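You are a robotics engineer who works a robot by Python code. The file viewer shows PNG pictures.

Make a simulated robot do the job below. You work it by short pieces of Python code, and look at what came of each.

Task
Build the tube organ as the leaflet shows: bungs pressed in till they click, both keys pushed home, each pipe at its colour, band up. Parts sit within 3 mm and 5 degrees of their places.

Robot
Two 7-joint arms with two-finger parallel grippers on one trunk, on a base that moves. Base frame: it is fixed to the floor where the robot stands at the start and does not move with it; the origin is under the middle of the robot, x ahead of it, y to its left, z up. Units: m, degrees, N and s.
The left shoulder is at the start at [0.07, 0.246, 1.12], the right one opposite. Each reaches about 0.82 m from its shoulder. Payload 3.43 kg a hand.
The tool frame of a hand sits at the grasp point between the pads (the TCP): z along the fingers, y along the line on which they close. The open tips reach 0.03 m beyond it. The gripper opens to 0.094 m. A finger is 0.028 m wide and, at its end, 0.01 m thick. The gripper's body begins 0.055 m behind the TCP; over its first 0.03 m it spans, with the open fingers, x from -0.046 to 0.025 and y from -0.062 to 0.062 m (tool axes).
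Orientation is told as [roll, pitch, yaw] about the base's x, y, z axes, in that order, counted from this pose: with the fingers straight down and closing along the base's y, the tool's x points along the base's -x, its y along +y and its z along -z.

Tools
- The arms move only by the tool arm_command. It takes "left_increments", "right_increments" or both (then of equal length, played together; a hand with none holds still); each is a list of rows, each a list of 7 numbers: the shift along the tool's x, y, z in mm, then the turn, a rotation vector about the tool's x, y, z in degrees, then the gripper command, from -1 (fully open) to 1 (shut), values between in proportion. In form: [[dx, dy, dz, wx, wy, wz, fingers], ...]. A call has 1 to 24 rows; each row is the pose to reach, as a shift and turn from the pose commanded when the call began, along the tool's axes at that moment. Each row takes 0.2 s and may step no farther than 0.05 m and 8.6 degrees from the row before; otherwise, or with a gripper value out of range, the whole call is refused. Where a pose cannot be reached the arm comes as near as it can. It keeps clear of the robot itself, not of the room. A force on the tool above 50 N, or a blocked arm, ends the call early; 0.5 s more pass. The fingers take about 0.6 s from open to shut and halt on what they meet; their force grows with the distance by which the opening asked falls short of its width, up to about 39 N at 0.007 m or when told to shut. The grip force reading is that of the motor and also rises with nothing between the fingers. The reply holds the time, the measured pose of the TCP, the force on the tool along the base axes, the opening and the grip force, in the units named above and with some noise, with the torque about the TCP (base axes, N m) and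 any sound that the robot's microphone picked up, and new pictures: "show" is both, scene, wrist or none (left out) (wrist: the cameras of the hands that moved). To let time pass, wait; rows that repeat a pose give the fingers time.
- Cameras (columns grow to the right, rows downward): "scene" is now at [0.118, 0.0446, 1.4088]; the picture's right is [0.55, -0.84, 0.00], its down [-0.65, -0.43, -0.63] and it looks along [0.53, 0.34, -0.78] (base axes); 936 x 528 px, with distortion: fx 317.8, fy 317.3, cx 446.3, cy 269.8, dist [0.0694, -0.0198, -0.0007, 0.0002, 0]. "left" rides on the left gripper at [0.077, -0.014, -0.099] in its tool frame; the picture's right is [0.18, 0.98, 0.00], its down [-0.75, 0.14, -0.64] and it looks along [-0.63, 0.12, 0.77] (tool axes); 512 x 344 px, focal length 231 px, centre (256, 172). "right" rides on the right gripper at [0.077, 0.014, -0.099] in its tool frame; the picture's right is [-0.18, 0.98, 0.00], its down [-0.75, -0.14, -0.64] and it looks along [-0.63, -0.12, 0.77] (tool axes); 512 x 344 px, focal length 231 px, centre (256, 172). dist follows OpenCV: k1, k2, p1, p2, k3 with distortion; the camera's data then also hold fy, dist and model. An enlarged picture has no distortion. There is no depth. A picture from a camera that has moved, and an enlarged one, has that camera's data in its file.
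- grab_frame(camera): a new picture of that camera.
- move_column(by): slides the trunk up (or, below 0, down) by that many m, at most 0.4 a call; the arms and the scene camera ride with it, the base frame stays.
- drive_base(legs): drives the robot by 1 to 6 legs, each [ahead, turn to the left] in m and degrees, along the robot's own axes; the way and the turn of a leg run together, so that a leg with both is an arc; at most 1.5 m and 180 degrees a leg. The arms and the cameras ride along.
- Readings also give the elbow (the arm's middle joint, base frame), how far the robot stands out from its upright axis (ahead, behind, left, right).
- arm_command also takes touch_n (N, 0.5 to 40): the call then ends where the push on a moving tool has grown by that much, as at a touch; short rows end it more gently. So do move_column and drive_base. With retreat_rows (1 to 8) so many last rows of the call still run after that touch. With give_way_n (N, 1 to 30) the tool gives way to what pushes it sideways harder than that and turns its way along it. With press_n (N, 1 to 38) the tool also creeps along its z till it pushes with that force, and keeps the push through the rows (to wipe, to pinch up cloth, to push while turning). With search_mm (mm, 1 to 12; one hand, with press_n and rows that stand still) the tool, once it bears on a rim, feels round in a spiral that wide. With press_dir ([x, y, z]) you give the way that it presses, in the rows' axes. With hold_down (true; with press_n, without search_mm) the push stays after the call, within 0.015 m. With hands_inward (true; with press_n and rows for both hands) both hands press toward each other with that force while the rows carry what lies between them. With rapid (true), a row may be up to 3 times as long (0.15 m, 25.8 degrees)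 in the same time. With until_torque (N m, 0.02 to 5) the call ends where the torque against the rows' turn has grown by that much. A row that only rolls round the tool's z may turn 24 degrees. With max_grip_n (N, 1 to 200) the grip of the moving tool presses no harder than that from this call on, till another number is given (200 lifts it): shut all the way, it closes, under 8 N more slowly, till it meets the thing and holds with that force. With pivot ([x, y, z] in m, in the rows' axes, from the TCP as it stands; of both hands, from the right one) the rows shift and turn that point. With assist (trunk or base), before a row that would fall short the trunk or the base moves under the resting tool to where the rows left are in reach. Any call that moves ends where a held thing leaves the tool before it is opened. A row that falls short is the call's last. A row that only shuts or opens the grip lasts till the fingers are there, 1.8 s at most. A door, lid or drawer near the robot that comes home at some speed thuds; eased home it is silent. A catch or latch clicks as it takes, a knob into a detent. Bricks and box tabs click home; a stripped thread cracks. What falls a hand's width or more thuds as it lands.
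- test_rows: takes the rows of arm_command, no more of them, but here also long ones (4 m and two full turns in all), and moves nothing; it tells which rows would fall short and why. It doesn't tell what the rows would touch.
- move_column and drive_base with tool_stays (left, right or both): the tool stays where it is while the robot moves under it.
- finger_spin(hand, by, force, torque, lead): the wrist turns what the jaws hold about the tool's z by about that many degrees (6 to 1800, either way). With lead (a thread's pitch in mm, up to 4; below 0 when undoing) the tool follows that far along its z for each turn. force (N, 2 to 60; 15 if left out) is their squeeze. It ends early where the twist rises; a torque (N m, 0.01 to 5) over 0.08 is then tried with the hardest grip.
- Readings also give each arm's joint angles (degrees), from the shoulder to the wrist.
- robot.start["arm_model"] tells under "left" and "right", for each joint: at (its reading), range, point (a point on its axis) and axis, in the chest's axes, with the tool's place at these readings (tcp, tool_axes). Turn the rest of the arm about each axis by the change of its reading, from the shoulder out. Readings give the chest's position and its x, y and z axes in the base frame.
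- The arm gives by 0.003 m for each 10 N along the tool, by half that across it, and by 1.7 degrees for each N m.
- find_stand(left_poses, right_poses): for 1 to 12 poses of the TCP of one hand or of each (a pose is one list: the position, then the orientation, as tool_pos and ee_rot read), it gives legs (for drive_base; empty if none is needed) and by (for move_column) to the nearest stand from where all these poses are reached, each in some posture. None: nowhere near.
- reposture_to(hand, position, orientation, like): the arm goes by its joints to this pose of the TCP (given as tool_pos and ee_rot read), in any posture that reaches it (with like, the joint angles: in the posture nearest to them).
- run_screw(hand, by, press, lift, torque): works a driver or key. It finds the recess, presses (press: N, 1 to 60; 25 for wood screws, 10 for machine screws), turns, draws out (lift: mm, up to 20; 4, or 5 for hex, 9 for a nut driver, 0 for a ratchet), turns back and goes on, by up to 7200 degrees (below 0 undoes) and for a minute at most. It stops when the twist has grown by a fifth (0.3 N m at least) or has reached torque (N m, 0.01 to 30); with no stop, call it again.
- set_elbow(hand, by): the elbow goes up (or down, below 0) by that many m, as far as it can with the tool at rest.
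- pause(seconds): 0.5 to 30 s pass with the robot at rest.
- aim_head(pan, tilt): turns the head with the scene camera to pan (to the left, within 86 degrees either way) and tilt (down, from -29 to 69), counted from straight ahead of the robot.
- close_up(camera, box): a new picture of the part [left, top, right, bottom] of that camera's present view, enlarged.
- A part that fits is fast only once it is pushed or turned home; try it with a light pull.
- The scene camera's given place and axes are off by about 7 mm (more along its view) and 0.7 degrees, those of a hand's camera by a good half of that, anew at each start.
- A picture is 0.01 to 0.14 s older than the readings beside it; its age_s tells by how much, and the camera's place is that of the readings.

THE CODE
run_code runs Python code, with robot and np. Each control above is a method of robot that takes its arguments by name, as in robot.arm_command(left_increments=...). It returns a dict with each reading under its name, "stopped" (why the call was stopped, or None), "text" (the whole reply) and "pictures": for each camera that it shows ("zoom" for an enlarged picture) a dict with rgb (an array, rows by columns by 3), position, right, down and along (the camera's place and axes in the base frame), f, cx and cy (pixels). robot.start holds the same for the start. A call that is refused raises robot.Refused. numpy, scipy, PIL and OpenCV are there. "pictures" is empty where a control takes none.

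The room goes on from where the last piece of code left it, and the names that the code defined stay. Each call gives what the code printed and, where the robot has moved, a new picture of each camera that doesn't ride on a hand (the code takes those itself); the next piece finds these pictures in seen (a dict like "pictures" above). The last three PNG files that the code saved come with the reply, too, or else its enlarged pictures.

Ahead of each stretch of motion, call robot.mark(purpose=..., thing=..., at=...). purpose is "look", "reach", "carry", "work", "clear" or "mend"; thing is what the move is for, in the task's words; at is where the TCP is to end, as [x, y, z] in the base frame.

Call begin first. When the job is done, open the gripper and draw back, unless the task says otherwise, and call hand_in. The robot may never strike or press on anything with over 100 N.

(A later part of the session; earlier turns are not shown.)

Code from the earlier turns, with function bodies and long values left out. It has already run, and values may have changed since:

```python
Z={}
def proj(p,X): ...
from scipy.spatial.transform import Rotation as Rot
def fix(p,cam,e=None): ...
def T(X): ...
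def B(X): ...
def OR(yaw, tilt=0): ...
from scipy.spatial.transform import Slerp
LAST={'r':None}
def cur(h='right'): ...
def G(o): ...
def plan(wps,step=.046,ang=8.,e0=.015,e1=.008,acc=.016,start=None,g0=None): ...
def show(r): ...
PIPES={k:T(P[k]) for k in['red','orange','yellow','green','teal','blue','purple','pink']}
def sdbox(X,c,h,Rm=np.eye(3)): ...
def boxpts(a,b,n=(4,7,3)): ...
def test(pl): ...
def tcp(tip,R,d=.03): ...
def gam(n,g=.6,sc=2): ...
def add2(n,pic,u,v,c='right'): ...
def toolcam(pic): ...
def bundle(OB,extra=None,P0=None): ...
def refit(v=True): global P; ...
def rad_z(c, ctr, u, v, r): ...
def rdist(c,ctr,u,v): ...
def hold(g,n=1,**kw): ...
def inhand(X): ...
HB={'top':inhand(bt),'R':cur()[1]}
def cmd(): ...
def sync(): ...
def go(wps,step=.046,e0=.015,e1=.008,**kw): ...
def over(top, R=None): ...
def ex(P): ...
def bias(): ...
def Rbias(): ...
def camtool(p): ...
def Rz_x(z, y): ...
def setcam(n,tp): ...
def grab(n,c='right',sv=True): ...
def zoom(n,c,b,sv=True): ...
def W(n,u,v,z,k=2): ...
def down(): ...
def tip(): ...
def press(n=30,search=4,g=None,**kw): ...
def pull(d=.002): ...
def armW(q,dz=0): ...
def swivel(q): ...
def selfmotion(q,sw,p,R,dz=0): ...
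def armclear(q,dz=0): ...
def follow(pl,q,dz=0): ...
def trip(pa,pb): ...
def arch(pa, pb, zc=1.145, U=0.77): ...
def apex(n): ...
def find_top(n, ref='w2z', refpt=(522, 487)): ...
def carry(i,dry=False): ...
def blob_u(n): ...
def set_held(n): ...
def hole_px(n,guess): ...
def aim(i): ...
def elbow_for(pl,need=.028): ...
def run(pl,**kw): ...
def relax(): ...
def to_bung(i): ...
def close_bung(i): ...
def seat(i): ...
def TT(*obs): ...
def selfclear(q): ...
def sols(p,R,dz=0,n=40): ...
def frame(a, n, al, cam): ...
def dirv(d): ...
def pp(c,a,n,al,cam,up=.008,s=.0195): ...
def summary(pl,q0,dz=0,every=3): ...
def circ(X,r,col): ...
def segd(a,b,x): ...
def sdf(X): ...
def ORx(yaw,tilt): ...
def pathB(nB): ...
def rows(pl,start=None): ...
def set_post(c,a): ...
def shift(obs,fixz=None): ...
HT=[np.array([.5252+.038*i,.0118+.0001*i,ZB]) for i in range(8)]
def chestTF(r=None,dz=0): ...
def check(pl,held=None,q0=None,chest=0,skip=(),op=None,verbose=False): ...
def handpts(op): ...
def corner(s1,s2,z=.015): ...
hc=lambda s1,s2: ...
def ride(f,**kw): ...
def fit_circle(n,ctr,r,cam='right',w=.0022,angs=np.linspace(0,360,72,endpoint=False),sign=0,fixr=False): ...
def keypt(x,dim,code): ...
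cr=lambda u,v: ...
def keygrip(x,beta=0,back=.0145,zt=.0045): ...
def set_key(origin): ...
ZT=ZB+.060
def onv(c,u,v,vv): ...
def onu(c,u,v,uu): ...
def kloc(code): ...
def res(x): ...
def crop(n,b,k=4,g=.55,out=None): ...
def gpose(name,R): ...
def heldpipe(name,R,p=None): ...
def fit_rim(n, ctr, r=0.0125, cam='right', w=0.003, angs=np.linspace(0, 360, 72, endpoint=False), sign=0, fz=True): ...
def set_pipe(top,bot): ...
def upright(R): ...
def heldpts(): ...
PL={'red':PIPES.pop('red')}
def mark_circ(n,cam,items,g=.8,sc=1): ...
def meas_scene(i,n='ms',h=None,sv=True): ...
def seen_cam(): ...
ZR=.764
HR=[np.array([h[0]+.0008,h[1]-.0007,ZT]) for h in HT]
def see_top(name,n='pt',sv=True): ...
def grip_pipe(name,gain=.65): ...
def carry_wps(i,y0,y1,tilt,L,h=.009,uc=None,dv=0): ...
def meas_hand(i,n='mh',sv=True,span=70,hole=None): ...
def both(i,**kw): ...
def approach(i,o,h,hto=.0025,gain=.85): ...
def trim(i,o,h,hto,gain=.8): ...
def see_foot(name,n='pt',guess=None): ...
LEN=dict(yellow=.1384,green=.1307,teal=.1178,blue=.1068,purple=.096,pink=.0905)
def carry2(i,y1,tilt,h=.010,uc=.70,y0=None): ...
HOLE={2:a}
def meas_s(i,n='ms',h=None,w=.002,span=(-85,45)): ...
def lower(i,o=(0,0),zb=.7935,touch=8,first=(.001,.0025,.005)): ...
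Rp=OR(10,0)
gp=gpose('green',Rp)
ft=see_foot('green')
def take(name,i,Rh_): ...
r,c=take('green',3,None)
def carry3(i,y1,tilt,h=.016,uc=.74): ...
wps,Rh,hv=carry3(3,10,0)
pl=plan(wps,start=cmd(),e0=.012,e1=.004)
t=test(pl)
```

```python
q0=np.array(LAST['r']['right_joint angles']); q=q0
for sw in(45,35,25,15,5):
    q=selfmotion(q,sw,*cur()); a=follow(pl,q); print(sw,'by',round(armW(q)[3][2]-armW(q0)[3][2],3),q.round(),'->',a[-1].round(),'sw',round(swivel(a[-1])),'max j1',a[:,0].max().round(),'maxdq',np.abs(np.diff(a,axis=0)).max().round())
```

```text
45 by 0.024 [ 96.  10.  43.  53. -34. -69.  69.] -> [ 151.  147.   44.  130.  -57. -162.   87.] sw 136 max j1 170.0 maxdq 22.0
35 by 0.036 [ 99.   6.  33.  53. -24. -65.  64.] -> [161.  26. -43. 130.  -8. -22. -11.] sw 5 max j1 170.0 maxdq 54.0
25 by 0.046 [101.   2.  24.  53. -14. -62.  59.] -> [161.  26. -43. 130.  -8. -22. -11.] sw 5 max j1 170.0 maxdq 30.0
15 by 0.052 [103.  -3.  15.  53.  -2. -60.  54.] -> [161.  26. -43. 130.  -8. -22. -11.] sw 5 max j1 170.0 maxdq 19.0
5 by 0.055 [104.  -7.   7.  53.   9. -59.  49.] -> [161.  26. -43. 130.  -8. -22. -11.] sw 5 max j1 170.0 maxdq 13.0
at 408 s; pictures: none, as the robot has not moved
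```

```python
def carry4(i,y1,tilt,h=.016,uc=.76,ud=.73,zd=.075):
    Rh=upright(OR(y1,tilt)); hv=over(HR[i]+[0,0,h],Rh); p0,Rc=cmd(); zc=1.026+.028+(hv[2]-ZT-h); sl=Slerp([0,1],Rot.from_matrix([Rc,Rh])); Y=lambda f:sl(f).as_matrix()
    ud=max(ud,hv[0])
    return [(p0+[0,-.004,.05],Rc,None,.03),(np.array([(p0[0]*.45+uc*.55),.345,zc-.015]),Y(.33),None,.07),(np.array([uc,.235,zc+.016]),Y(.55),None,.06),(np.array([ud,.11,zc-zd]),Y(.85),None,.06),(hv+[.008,0,.035],Rh,None,.025),(hv,Rh,None)],Rh,hv
for uc,ud,zd in[(.76,.73,.085),(.79,.75,.09),(.82,.77,.09)]:
    wps,Rh,hv=carry4(3,10,0,uc=uc,ud=ud,zd=zd); pl=plan(wps,start=cmd(),e0=.012,e1=.004); check(pl,held=heldpts(),op=.025); q=q0
    for sw in(None,25,10,0):
        if sw is not None: q=selfmotion(q,sw,*cur())
        a=follow(pl,q); print('   ',sw,'->',a[-1].round(),'sw',round(swivel(a[-1])),'max j1',a[:,0].max().round(),'maxdq',np.abs(np.diff(a,axis=0)).max().round())
```

```text
18 rows; close: {'leaf': (0.025, 9), 'pink': (0.021, 0), 'yellow*': (0.014, 17), 'rail': (0.016, 17)} d 0.321 0.584 ikerr 0.0001 qend [ 136.  135.   48.  130.  -68. -133.   72.] maxdq 11.0
    None -> [ 136.  135.   48.  130.  -68. -133.   72.] sw 118 max j1 139.0 maxdq 11.0
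    25 -> [165.  30. -44. 130. -21. -24.   1.] sw 10 max j1 170.0 maxdq 16.0
    10 -> [165.  30. -44. 130. -21. -24.   1.] sw 10 max j1 170.0 maxdq 11.0
    0 -> [165.  30. -44. 130. -21. -24.   1.] sw 10 max j1 170.0 maxdq 8.0
19 rows; close: {'leaf': (0.023, 9), 'pink': (0.021, 0), 'yellow*': (0.014, 18), 'rail': (0.016, 18)} d 0.321 0.584 ikerr 0.0 qend [ 133.  133.   50.  130.  -69. -129.   70.] maxdq 11.0
    None -> [ 133.  133.   50.  130.  -69. -129.   70.] sw 115 max j1 136.0 maxdq 11.0
    25 -> [165.  30. -44. 130. -21. -24.   2.] sw 10 max j1 170.0 maxdq 16.0
    10 -> [165.  30. -44. 130. -21. -24.   2.] sw 10 max j1 170.0 maxdq 11.0
    0 -> [165.  30. -44. 130. -21. -24.   2.] sw 10 max j1 170.0 maxdq 8.0
19 rows; close: {'leaf': (0.023, 9), 'pink': (0.021, 0), 'yellow*': (0.014, 18), 'rail': (0.016, 18)} d 0.321 0.584 ikerr 0.0 qend [ 130.  132.   51.  130.  -69. -126.   69.] maxdq 11.0
    None -> [ 130.  132.   51.  130.  -69. -126.   69.] sw 113 max j1 133.0 maxdq 11.0
    25 -> [165.  30. -44. 130. -21. -24.   2.] sw 10 max j1 170.0 maxdq 14.0
    10 -> [165.  30. -44. 130. -21. -24.   2.] sw 10 max j1 170.0 maxdq 11.0
    0 -> [165.  30. -44. 130. -21. -24.   2.] sw 10 max j1 170.0 maxdq 7.0
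at 408 s; pictures: none, as the robot has not moved
```

```python
wps,Rh,hv=carry4(3,10,0,uc=.775,ud=.735,zd=.072,h=.014); pl=plan(wps,start=cmd(),e0=.012,e1=.004); check(pl,held=heldpts(),op=.025); t=test(pl); print(t)
if t.startswith('every'):
    r=run(pl); print((tip()-HR[3])*1000)
    a0=HB['ptop']; PIPES['tmp']=cur()[0]+T(cur()[1]@a0); c,_=see_top('tmp',sv=False); PIPES.pop('tmp'); print('slip',(inhand(c)-a0)*1000)
    a,b=meas_s(3); gam('pt',g=.8)
```

```text
18 rows; close: {'leaf': (0.028, 9), 'pink': (0.021, 0), 'yellow*': (0.014, 17), 'rail': (0.014, 17)} d 0.321 0.584 ikerr 0.0001 qend [ 137.  136.   48.  130.  -68. -134.   72.] maxdq 11.0
every row is in reach
t 411.9 T [0.637  0.012  0.9894] z [ 0.0005  0.0072 -1.    ] F [-0.2  0.2 -0.4] op 0.0236 gf 39.0 q [133.6, 134.6, 48.9, 130.2, -69.7, -129.5, 70.1] cz 1.2577 ["right joints allow a turn about the tool's z of: [110.0, -250.0]"]
   err mm [-0.4  1.6  1.5] deg [ 0.2 -0.3  0.1]
[ 0.2865  1.9871 15.5346]
  top [0.6396 0.0129 0.9914] 0.11 at known height [0.6396 0.013  0.9914] 0.11 in hand [-0.0027  0.0004  0.0161]
slip [-0.0046 -0.0366 -0.004 ]
  scene: hole [0.6397 0.0115 0.8468] 0.08 pipe [0.6387 0.0132 0.8624] 0.06 off mm [-1.   1.7 15.5]
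at 412 s; pictures: scene, ms.png, pt.png
```

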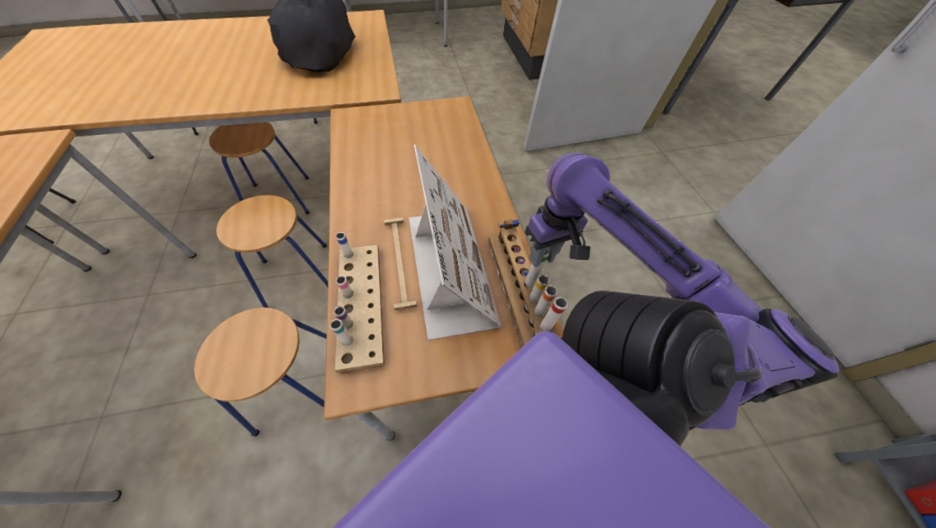

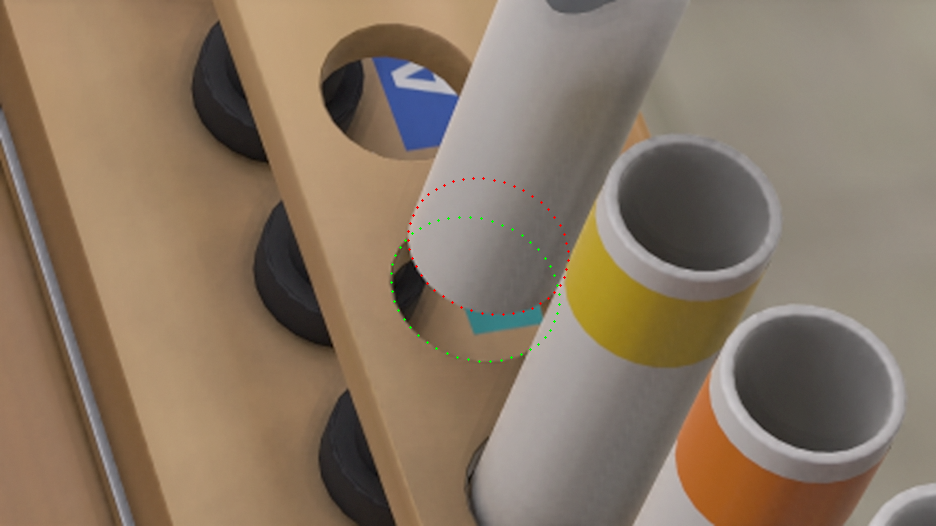

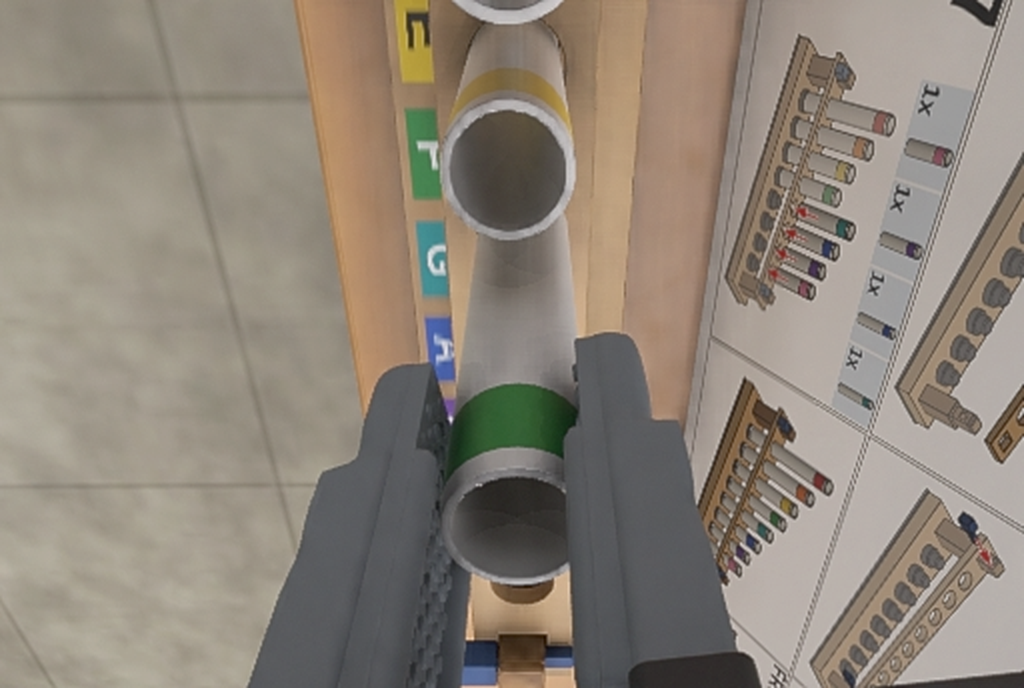

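```python
HOLE[3]=a; o=(b-a)[:2]; h=tip()[2]-ZT
approach(3,o,h,hto=.003,gain=.9); a,b=meas_s(3); o=(b-a)[:2]; h=tip()[2]-ZT
zoom('y2','right',[190,30,320,130],sv=False); gam('y2',g=.8)
```

```text
lean [-0.1 -0.3  0. ]
t 413.0 T [0.6367 0.0124 0.9764] z [ 0.0005  0.0072 -1.    ] F [-0.2 -0.4  0.4] op 0.0236 gf 39.0 q [130.7, 133.8, 48.1, 129.5, -73.8, -123.4, 66.7] cz 1.2586 ["right joints allow a turn about the tool's z of: [110.0, -240.0]"]
   err mm [-1.   3.5  1.1] deg [ 0.2 -0.   0.1]
  tip [-1.4  2.2  2.5]
  scene: hole [0.6393 0.0107 0.8468] 0.08 pipe [0.6378 0.0125 0.8494] 0.06 off mm [-1.5  1.9  2.5]
at 413 s; pictures: scene, ms.png, y2.png
```

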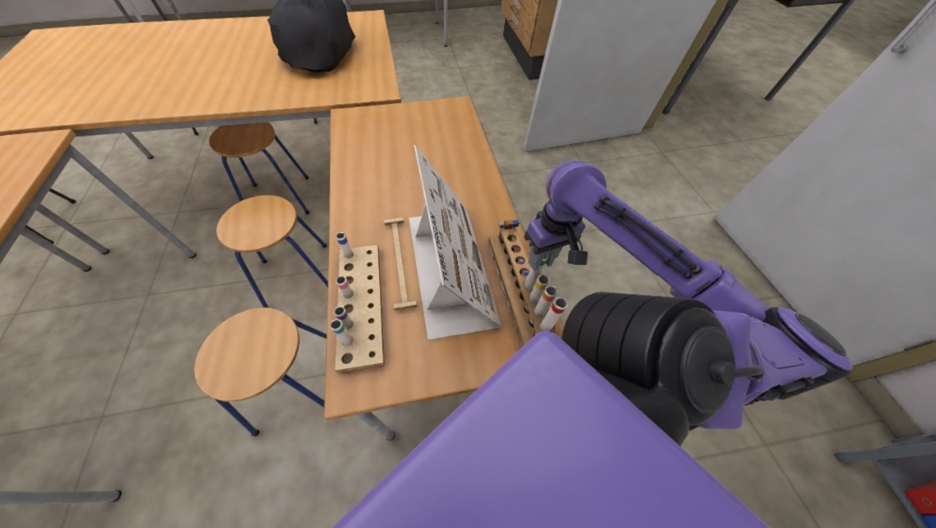

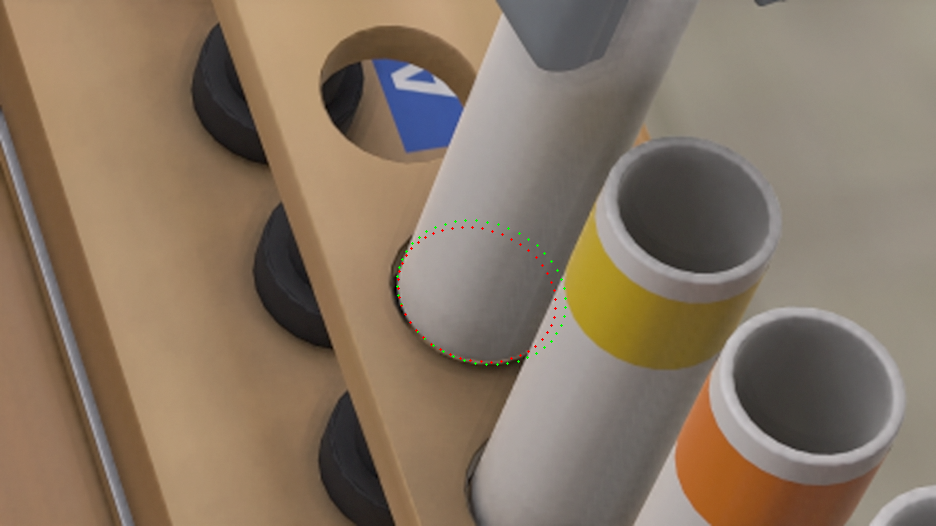

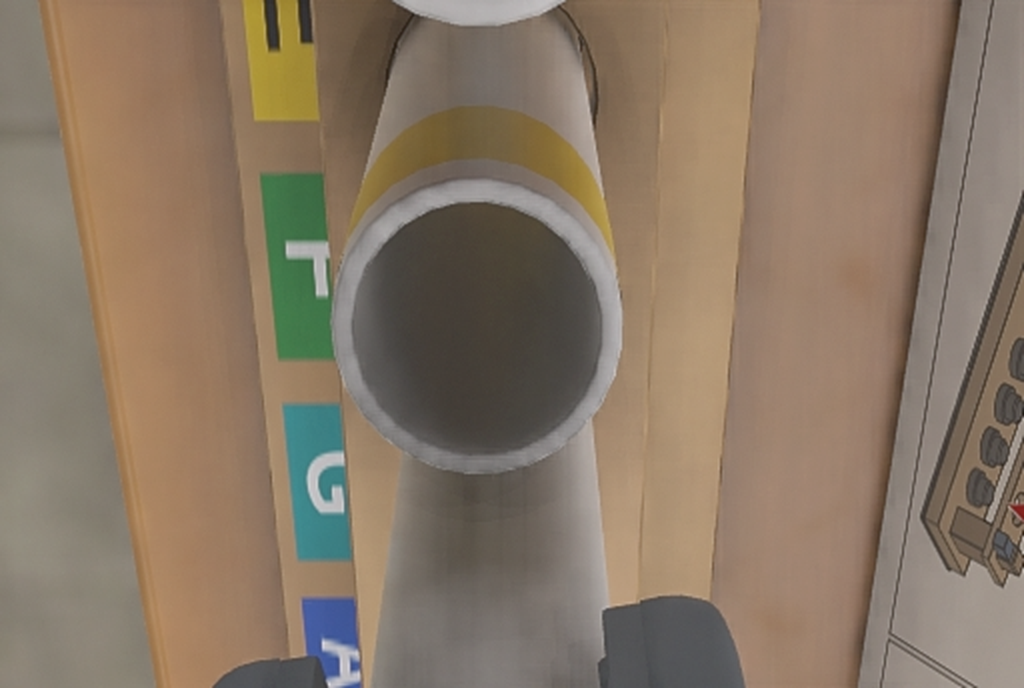

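```python
def meas_s(i,n='ms',h=None,span=(-85,45)):
    c0=seen_cam(); uv=proj(c0,B(HR[i]+[.008,0,.004])); zoom(n,'scene',[int(uv[0]-22),int(uv[1]-13),int(uv[0]+22),int(uv[1]+13)],sv=False)
    cam=T(fix(Z[n],'scene')['position']); a0=np.degrees(np.arctan2(*(cam-HR[i])[[1,0]])); t=tip()
    if h is not None: t[2]=ZT+h
    im=Z[n]['rgb'].astype(float); Z[n+'b']=dict(Z[n]); Z[n+'b']['rgb']=np.repeat((im[...,2]+2*(im[...,2]-im[...,0]))[...,None],3,2)
    bs=fit_circle(n+'b',t,.0125,cam='scene',angs=a0+np.linspace(*span,40),fixr=True,w=.003,sign=-1)
    if i<7:
        hh=fit_circle(n,HR[i+1],.0134,cam='scene',angs=np.linspace(0,200,50),fixr=True,w=.0018); hole=hh[0]-[.038,.0001,0]
    else: hh=(HOLE[7],0,0); hole=HOLE[7]
    mark_circ(n,'scene',[(hh[0],.0134,'lime'),(hole,.0134,'lime'),(bs[0],.0125,'red')])
    print('  scene: hole',hole,round(hh[2]*1e3,2),'pipe',bs[0],round(bs[2]*1e3,2),'off mm',((bs[0]-hole)*1000).round(1))
    return hole,bs[0]
a,b=meas_s(3); o=(b-a)[:2]; h=tip()[2]-ZT
trim(3,o,h,.002,gain=.8); a,b=meas_s(3); o=(b-a)[:2]
if np.linalg.norm(o)<.0008:
    r=lower(3,o*.5)
    zoom('ms2','scene',[510,265,560,310]); gam('ms2',g=.6,sc=1)
```

```text
scene: hole [0.6399 0.0115 0.8468] 0.08 pipe [0.6378 0.0125 0.8494] 0.08 off mm [-2.1  1.   2.5]
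t 414.0 T [0.6392 0.0097 0.9765] z [-0.0012  0.0069 -1.    ] F [ 0.4 -0.2  0.2] op 0.0236 gf 39.1 q [130.8, 133.6, 48.4, 128.8, -73.5, -123.4, 66.2] cz 1.2586 ["right joints allow a turn about the tool's z of: [110.0, -240.0]"]
   err mm [-0.1  1.5  1.7] deg [0.2 0.1 0.1]
  tip [ 0.3 -1.8  2.6]
  scene: hole [0.6399 0.0116 0.8468] 0.06 pipe [0.6407 0.0101 0.8495] 0.01 off mm [ 0.8 -1.5  2.6]
at 414 s; pictures: scene, ms.png
```

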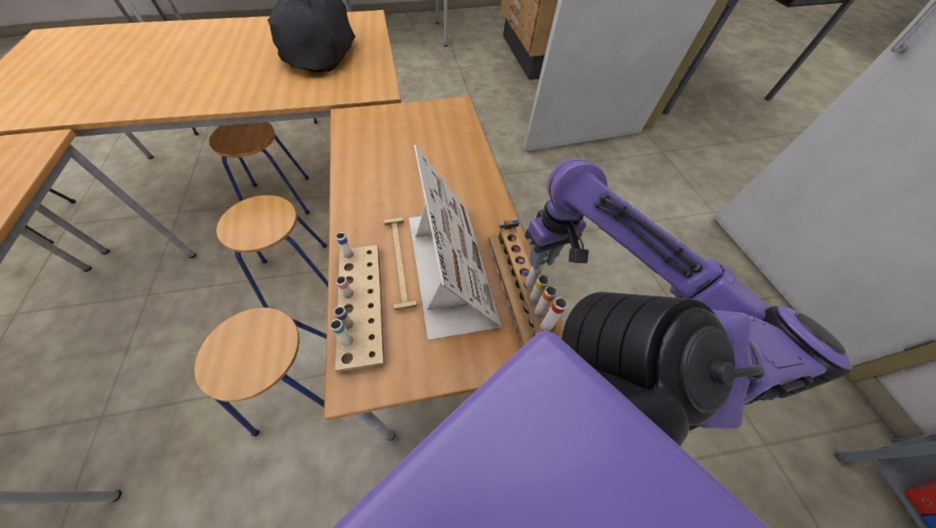

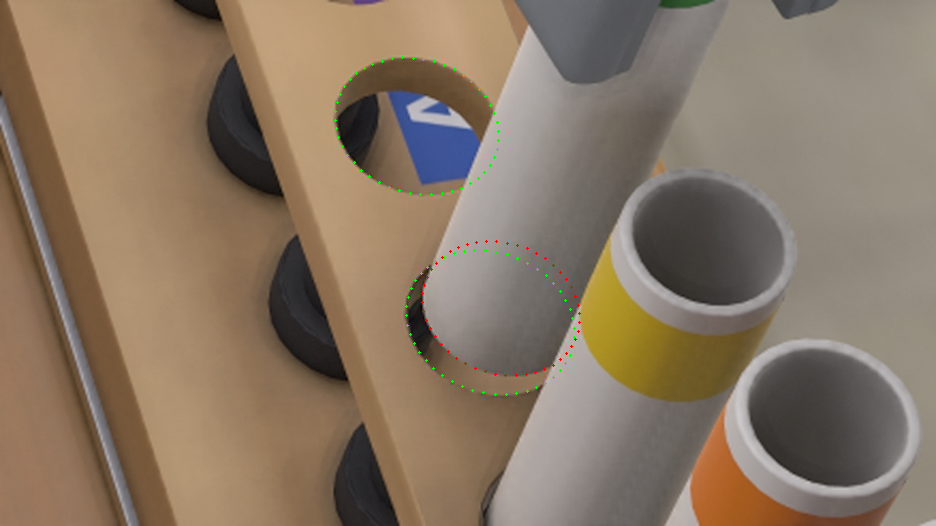

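```python
r=lower(3,(0,0),first=(.001,.002,.0035,.006))
if abs(tip()[2]-ZT)<.004: a,b=meas_s(3,h=0)
else: zoom('ms2','scene',[510,265,560,310]); gam('ms2',g=.6,sc=1)
```

```text
t 415.6 T [0.6388 0.0078 0.9748] z [ 0.0002  0.0089 -1.    ] F [-0.4 -0.1  1. ] op 0.0236 gf 39.2 q [130.5, 133.6, 48.3, 128.7, -74.0, -122.6, 65.6] cz 1.2585 ["right joints allow a turn about the tool's z of: [110.0, -240.0]", "stopped in row 6 (right hand): the force on the tool changed by as much as was asked; the commanded pose now lies on the row's line, as far along as the tool got"]
   err mm [-0.6 -0.4 55.9] deg [ 0.3 -0.   0.1]
  tip [0.64   0.0079 0.8478] [ 0.  -3.5  0.9] [0.05, -0.02, 0.03]
  scene: hole [0.6398 0.0115 0.8468] 0.09 pipe [0.6405 0.0093 0.8468] 0.0 off mm [ 0.8 -2.2  0. ]
at 416 s; pictures: scene, ms.png
```

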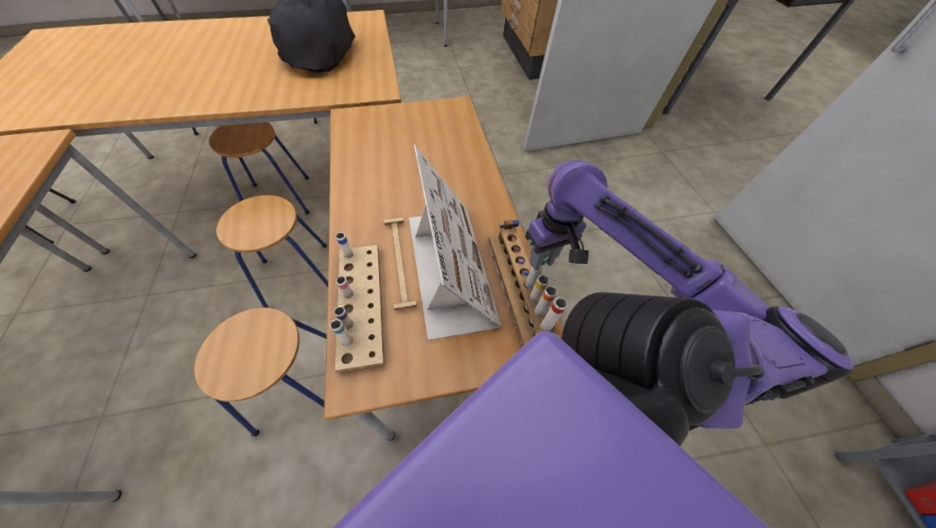

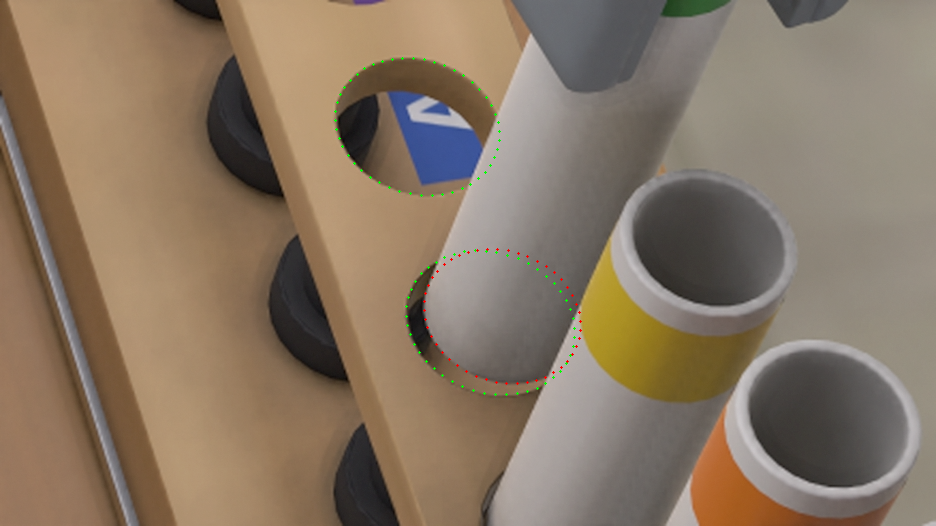

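```python
def slide_in(i,o,zb=.7935,touch=8,k=1.0):
    t0,Rc=cmd(); HB['top']=inhand(HR[i]+[o[0],o[1],0]); dz=ZT-zb; d=np.r_[-np.array(o)*k,0]
    pl=[(t0+d*.35+[0,0,-.0002],Rc,1.),(t0+d*.7+[0,0,-.0006],Rc,1.),(t0+d+[0,0,-.0012],Rc,1.),(t0+d+[0,0,-.0025],Rc,1.)]+[(t0+d-[0,0,z],Rc,1.) for z in list(np.arange(.006,dz-.002,.005))+[dz]]
    r=run(pl,touch_n=touch); print('  tip',tip(),((tip()-HR[i])*1000).round(1),r['right_wrist_torque']); return r
r=slide_in(3,(b-a)[:2])
if abs(tip()[2]-ZT)<.004: a,b=meas_s(3,h=0)
else: zoom('ms2','scene',[510,265,560,310]); gam('ms2',g=.6,sc=1)
```

```text
t 417.2 T [0.6378 0.0103 0.9748] z [ 0.0066  0.0029 -1.    ] F [-0.6 -1.1  1.6] op 0.0236 gf 39.5 q [129.9, 133.3, 48.2, 129.3, -74.8, -121.9, 66.0] cz 1.2584 ["right joints allow a turn about the tool's z of: [110.0, -240.0]", "stopped in row 6 (right hand): the force on the tool changed by as much as was asked; the commanded pose now lies on the row's line, as far along as the tool got"]
   err mm [-0.2  0.3 53.3] deg [-0.3 -0.4 -0. ]
  tip [0.6406 0.0109 0.8468] [ 0.6 -0.5  0. ] [-0.04, -0.03, 0.08]
  scene: hole [0.6397 0.0116 0.8468] 0.05 pipe [0.6404 0.0107 0.8468] 0.0 off mm [ 0.7 -0.8  0. ]
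at 417 s; pictures: scene, ms.png
```

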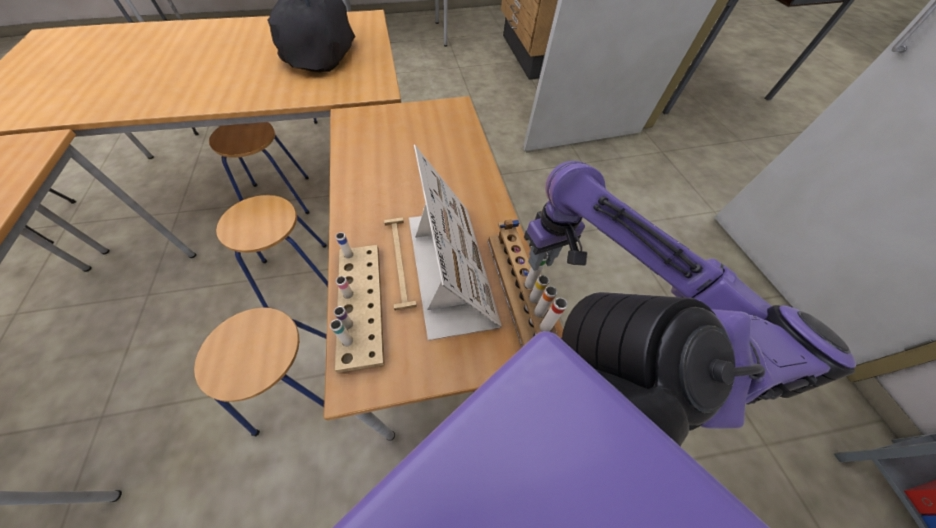

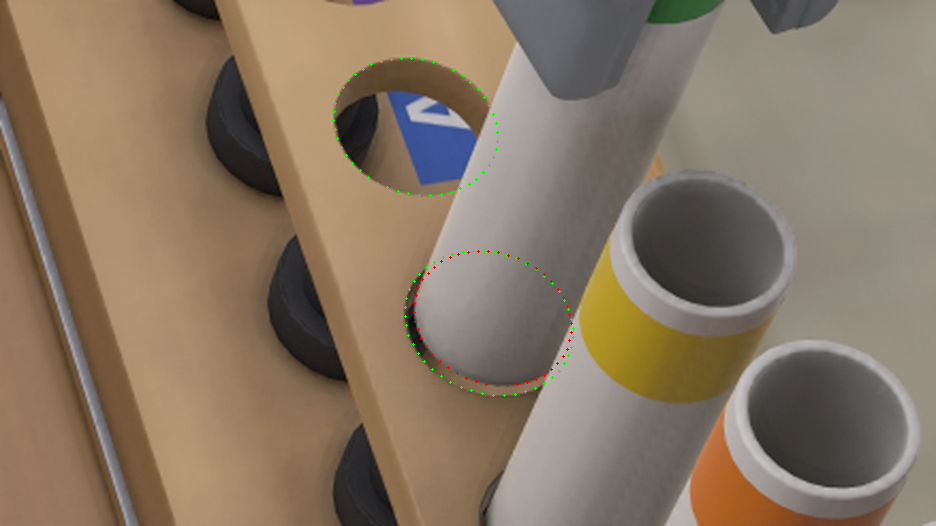

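```python
def slide_in(i,o,zb=.7935,touch=8,k=1.0,lift=.0007):
    t0,Rc=cmd(); HB['top']=inhand(HR[i]+[o[0],o[1],0]); dz=ZT-zb; d=np.r_[-np.array(o)*k,0]
    pl=[(t0+d*.5+[0,0,lift],Rc,1.),(t0+d+[0,0,lift*.5],Rc,1.),(t0+d+[0,0,-.001],Rc,1.),(t0+d+[0,0,-.0025],Rc,1.)]+[(t0+d-[0,0,z],Rc,1.) for z in list(np.arange(.006,dz-.002,.005))+[dz]]
    r=run(pl,touch_n=touch); print('  tip',tip(),((tip()-HR[i])*1000).round(1),r['right_wrist_torque']); return r
r=slide_in(3,(b-a)[:2],k=.7)
if abs(tip()[2]-ZT)<.004: a,b=meas_s(3,h=0)
else: zoom('ms2','scene',[510,265,560,310]); gam('ms2',g=.6,sc=1)
```

```text
t 420.5 T [0.6375 0.0108 0.934 ] z [ 0.0042  0.0061 -1.    ] F [ 1.3 -1.   0.1] op 0.0236 gf 39.6 q [128.6, 133.3, 42.5, 126.6, -83.6, -112.1, 60.3] cz 1.2569 ["right joints allow a turn about the tool's z of: [110.0, -230.0]", "stopped in row 14 (right hand): the force on the tool changed by as much as was asked; the commanded pose now lies on the row's line, as far along as the tool got"]
   err mm [ 0.2 -0.1 12.5] deg [0.2 0.1 0. ]
  tip [0.6401 0.0114 0.806 ] [  0.1   0.  -40.8] [-0.23, -0.21, 0.01]
at 421 s; pictures: scene, ms2.png
```

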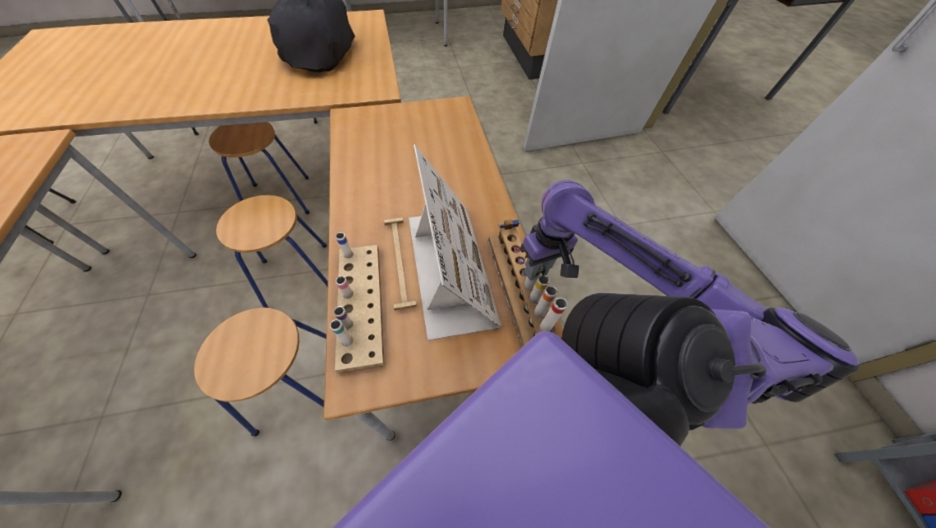

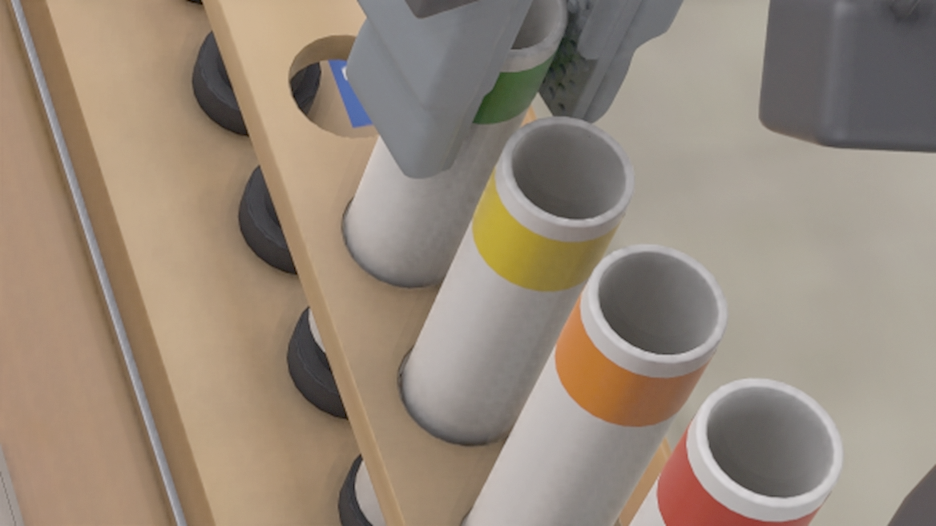

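```python
def seat(i,name,tries=2):
    robot.mark(purpose='work',thing=name+' pipe',at=list(B(cur()[0]-[0,0,tip()[2]-.796])))
    for k in range(tries):
        if tip()[2]<.7995: break
        tq=np.array(LAST['r']['right_wrist_torque']); L=cur()[0][2]-tip()[2]; F=T(np.array([-tq[1],tq[0],0])/L); d=np.clip(F[:2]*.0006,-.0013,.0013); print('  side',F.round(1),d)
        r=lower(i,-d,touch=10,first=(0,.001,.003))
    return tip()[2]
seat(3,'green')
zoom('ms2','scene',[510,265,560,310]); gam('ms2',g=.6,sc=1)
```

```text
side [ 1.3 -2.1  0. ] [ 0.0008 -0.0012]
t 422.1 T [0.6378 0.0102 0.9343] z [ 0.0025  0.0058 -1.    ] F [-0.4 -1.5  0.2] op 0.0236 gf 38.6 q [128.3, 132.7, 42.6, 126.1, -83.4, -111.5, 60.1] cz 1.2586 ["right joints allow a turn about the tool's z of: [110.0, -230.0]", "stopped in row 5 (right hand): the force on the tool changed by as much as was asked; the commanded pose now lies on the row's line, as far along as the tool got"]
   err mm [-0.5  0.7 12.8] deg [-0.   0.1  0. ]
  tip [0.6402 0.0108 0.8063] [  0.2  -0.6 -40.5] [-0.09, 0.02, -0.03]
  side [-0.3 -0.7  0. ] [-0.0002 -0.0004]
t 423.6 T [0.6372 0.0111 0.9234] z [ 0.01    0.0036 -0.9999] F [ 0.3 -0.5  6.7] op 0.0236 gf 38.8 q [128.5, 133.3, 40.9, 125.5, -86.1, -109.4, 58.6] cz 1.2574 ["right joints allow a turn about the tool's z of: [110.0, -230.0]"]
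   err mm [-0.5  1.3  1.9] deg [-0.1 -0.4  0.1]
  tip [0.6405 0.0115 0.7954] [  0.5   0.1 -51.4] [-0.18, -0.02, -0.01]
at 424 s; pictures: scene, ms2.png
```

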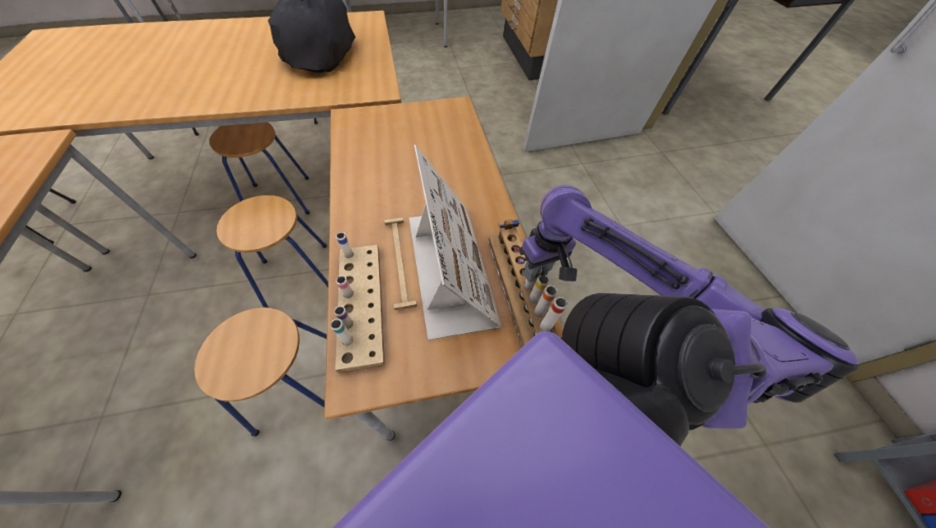

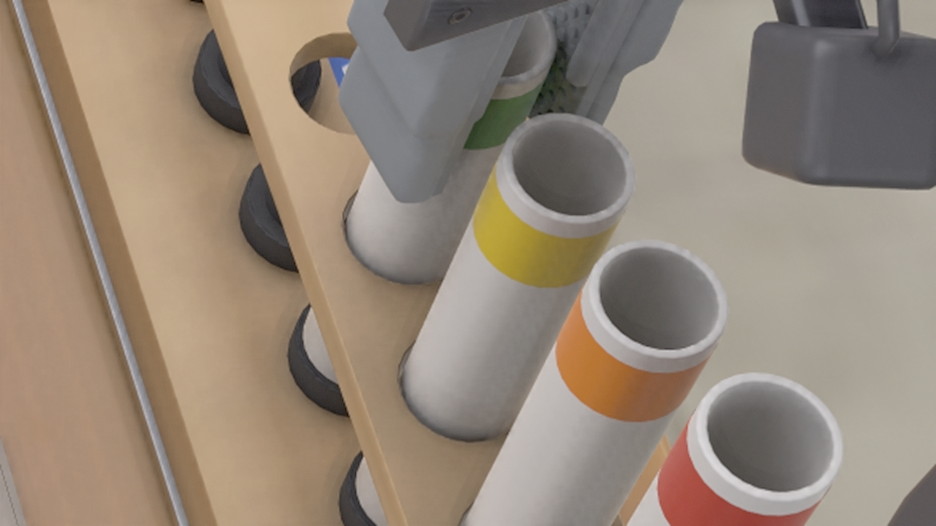

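```python
PIPES['green*']=np.array([HT[3][0],HT[3][1],.9245]); PIPES['teal']=np.array([.6012,.4765,.8812]); PIPES['purple']=np.array([.6448,.4753,.8595])
def reach(name,prev,Rp,uc,dry=False,op=.046,dump=False):
    t0,Rc=cmd(); t0=t0+[0,0,.002]; g=G(op); gp=gpose(name,Rp); sl=Slerp([0,1],Rot.from_matrix([Rc,Rp])); Y=lambda f:sl(f).as_matrix()
    wps=[(t0+[0,0,.06],Rc,g,.03),(np.array([max(uc,t0[0]*.5+uc*.5),.16,1.098]),Y(.35),None,.07),(np.array([uc*.6+gp[0]*.4,.30,1.10]),Y(.65),None,.06),(gp+[0,0,.095],Rp,None,.05),(gp,Rp,None)]
    p1=[(t0,Rc,g)]*2; p2=plan(wps,start=(t0,Rc),g0=g,e0=.012,e1=.006,ang=8.5); check(p1+p2); 
    if dump: summary(p1+p2,LAST['r']['right_joint angles'],every=3)
    a=follow(p1+p2,np.array(LAST['r']['right_joint angles'])); ac=min(armclear(q) for q in a); t=test(p1+p2); print(t,'arm-leaflet',round(ac,3))
    if dry or not t.startswith('every') or ac<.03: return a[-1]
    robot.mark(purpose='clear',thing=prev+' pipe',at=list(B(t0))); run(p1)
    robot.mark(purpose='reach',thing=name+' pipe',at=list(B(gp))); r=run(p2)
    c,c2=see_top(name); PIPES[name]=c.copy(); print('  grip point in hand',(inhand(c-[0,0,.018])*1000).round(1)); return r
r=reach('teal','green',OR(8,0),.70,dump=True)
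```

```text
20 rows; close: {'teal': (0.01, 18), 'purple': (0.022, 19), 'yellow*': (0.013, 0), 'green*': (0.009, 2)} d 0.321 0.492 ikerr 0.0 qend [ 92.  17.  55.  88. -68. -66. 109.] maxdq 10.0
0 [0.6376 0.0098 0.9235] [ 129.  133.   41.  125.  -85. -110.   59.] sw 109 leaf 0.184 self 0.177 e 0.0
3 [0.6391 0.0132 0.9749] [ 126.  130.   50.  129.  -74. -117.   65.] sw 108 leaf 0.207 self 0.184 e 0.0
6 [0.6776 0.1059 1.0568] [ 129.  103.   53.  127.  -57. -118.   86.] sw 98 leaf 0.196 self 0.214 e 0.0
9 [0.6814 0.2257 1.0989] [ 130.   74.   52.  121.  -49. -103.   96.] sw 81 leaf 0.199 self 0.202 e 0.0
12 [0.6453 0.3451 1.0668] [120.  49.  56. 115. -51. -87. 105.] sw 68 leaf 0.186 self 0.165 e 0.0
15 [0.6111 0.447  0.9911] [107.  27.  58. 102. -57. -76. 111.] sw 64 leaf 0.163 self 0.12 e 0.0
18 [0.6012 0.4765 0.8882] [ 94.  17.  56.  89. -67. -67. 110.] sw 64 leaf 0.107 self 0.101 e 0.0
19 [0.6012 0.4765 0.8752] [ 92.  17.  55.  88. -68. -66. 109.] sw 64 leaf 0.099 self 0.1 e 0.0
every row is in reach arm-leaflet 0.099
t 424.3 T [0.638  0.0118 0.923 ] z [ 0.0002  0.0089 -1.    ] F [-0.1  0.1 -0.3] op 0.0458 gf 0.1 q [128.6, 133.0, 40.9, 125.1, -85.4, -109.4, 58.5] cz 1.2577 ["right joints allow a turn about the tool's z of: [110.0, -230.0]"]
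   err mm [ 0.4  2.  -0.5] deg [0.2 0.1 0.1]
t 428.5 T [0.5998 0.4798 0.8719] z [ 0.0002 -0.0017 -1.    ] F [-0.2  0.6 -0.3] op 0.0458 gf 0.1 q [91.7, 16.1, 55.0, 87.5, -68.6, -65.2, 109.8] cz 1.2566 ["right joints allow a turn about the tool's z of: [110.0, -280.0]"]
   err mm [-1.4  3.3 -3.3] deg [-0.1 -0.  -0.1]
  top [0.6023 0.4774 0.8818] 0.06 at known height [0.6029 0.4773 0.8812] 0.09 in hand [-0.0027 -0.0028  0.0087]
  grip point in hand [-2.1 -2.7  8.1]
at 428 s; pictures: scene, pt.png
```

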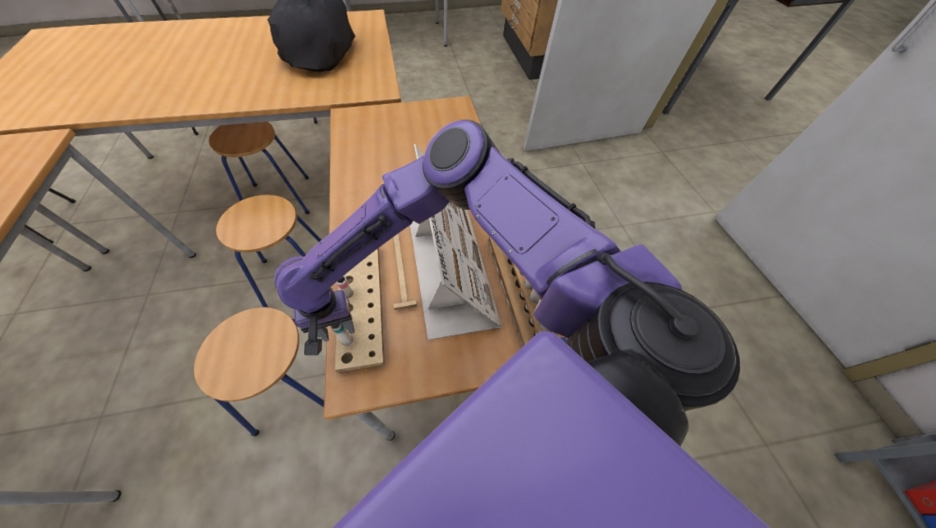

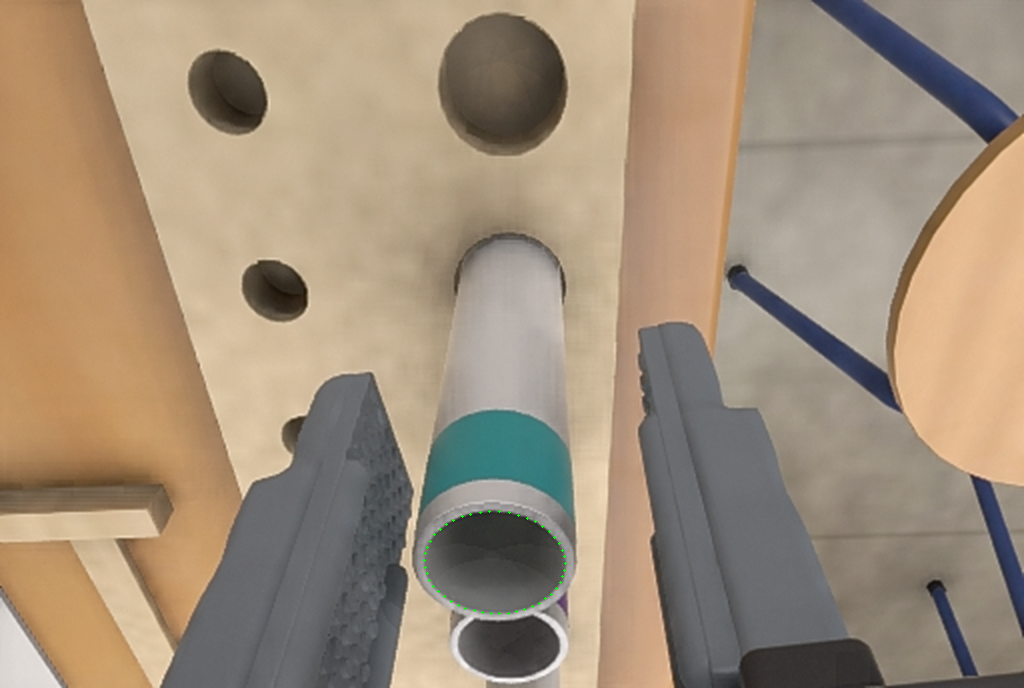

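```python
def centre(name,gain=.6):
    t0,Rc=cmd(); e=inhand(PIPES[name]-[0,0,.018]); e[1]-=.0004
    if abs(e[1])>.0015 or abs(e[0])>.005:
        d=T(cur()[1]@e)*gain; d[2]=np.clip((e[2]-.012)*-gain,-.004,0)
        run([(t0+d*.7,Rc,G(.040)),(t0+d,Rc,G(.034))])
centre('teal'); r,c=take('teal',4,None)
def see_bottom(name,c,n='pt'):
    cam=T(fix(Z[n],'right')['position']); t=c-[0,0,LEN[name]]; a0=np.degrees(np.arctan2(*(cam-t)[[1,0]]))
    f=fit_circle(n,t,.0125,angs=a0+np.linspace(-75,75,40),fixr=True,w=.003,sign=-1); print('  bottom',f); mark_circ(n,'right',[(c,.0105,'lime'),(f[0],.0125,'red')],sc=2); return f[0]
LEN['teal']=.1176; bt=see_bottom('teal',c)
```

```text
t 429.2 T [0.6005 0.4767 0.8737] z [-0.0002  0.0017 -1.    ] F [ 0.3 -0.5  0.6] op 0.0336 gf 0.1 q [92.2, 16.6, 55.0, 88.0, -68.4, -65.3, 109.7] cz 1.2566 ["right joints allow a turn about the tool's z of: [110.0, -280.0]"]
   err mm [-2.2  1.9 -1.5] deg [ 0.1  0.  -0. ]
t 429.7 T [0.6006 0.4767 0.8737] z [-0.0002  0.0017 -1.    ] F [1.  0.3 0. ] op 0.024 gf 38.7 q [92.2, 16.6, 55.0, 88.0, -68.3, -65.3, 109.7] cz 1.2566 ["right joints allow a turn about the tool's z of: [110.0, -280.0]"]
  top [0.6011 0.4774 0.8807] 0.13 at known height [0.6001 0.4775 0.8818] 0.21 in hand [0.0003 0.0009 0.0099]
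t 431.2 T [0.6022 0.476  0.8982] z [ 0.  0. -1.] F [-0.1 -0.8  0. ] op 0.024 gf 38.9 q [94.4, 18.2, 56.4, 90.2, -66.6, -67.9, 110.3] cz 1.2585 ["right joints allow a turn about the tool's z of: [110.0, -290.0]"]
   err mm [-0.5  1.1 -1. ] deg [ 0.   0.  -0.1]
  top [0.6027 0.4767 0.9052] 0.12 at known height [0.6028 0.4767 0.9052] 0.23 in hand [-0.0007  0.0006  0.011 ]
  slip mm [-0.  0.  0.] None
  bottom (array([0.6043, 0.4759, 0.7876]), 0.0125, 7.876818765557327e-05)
at 431 s; pictures: scene, pt.png
```

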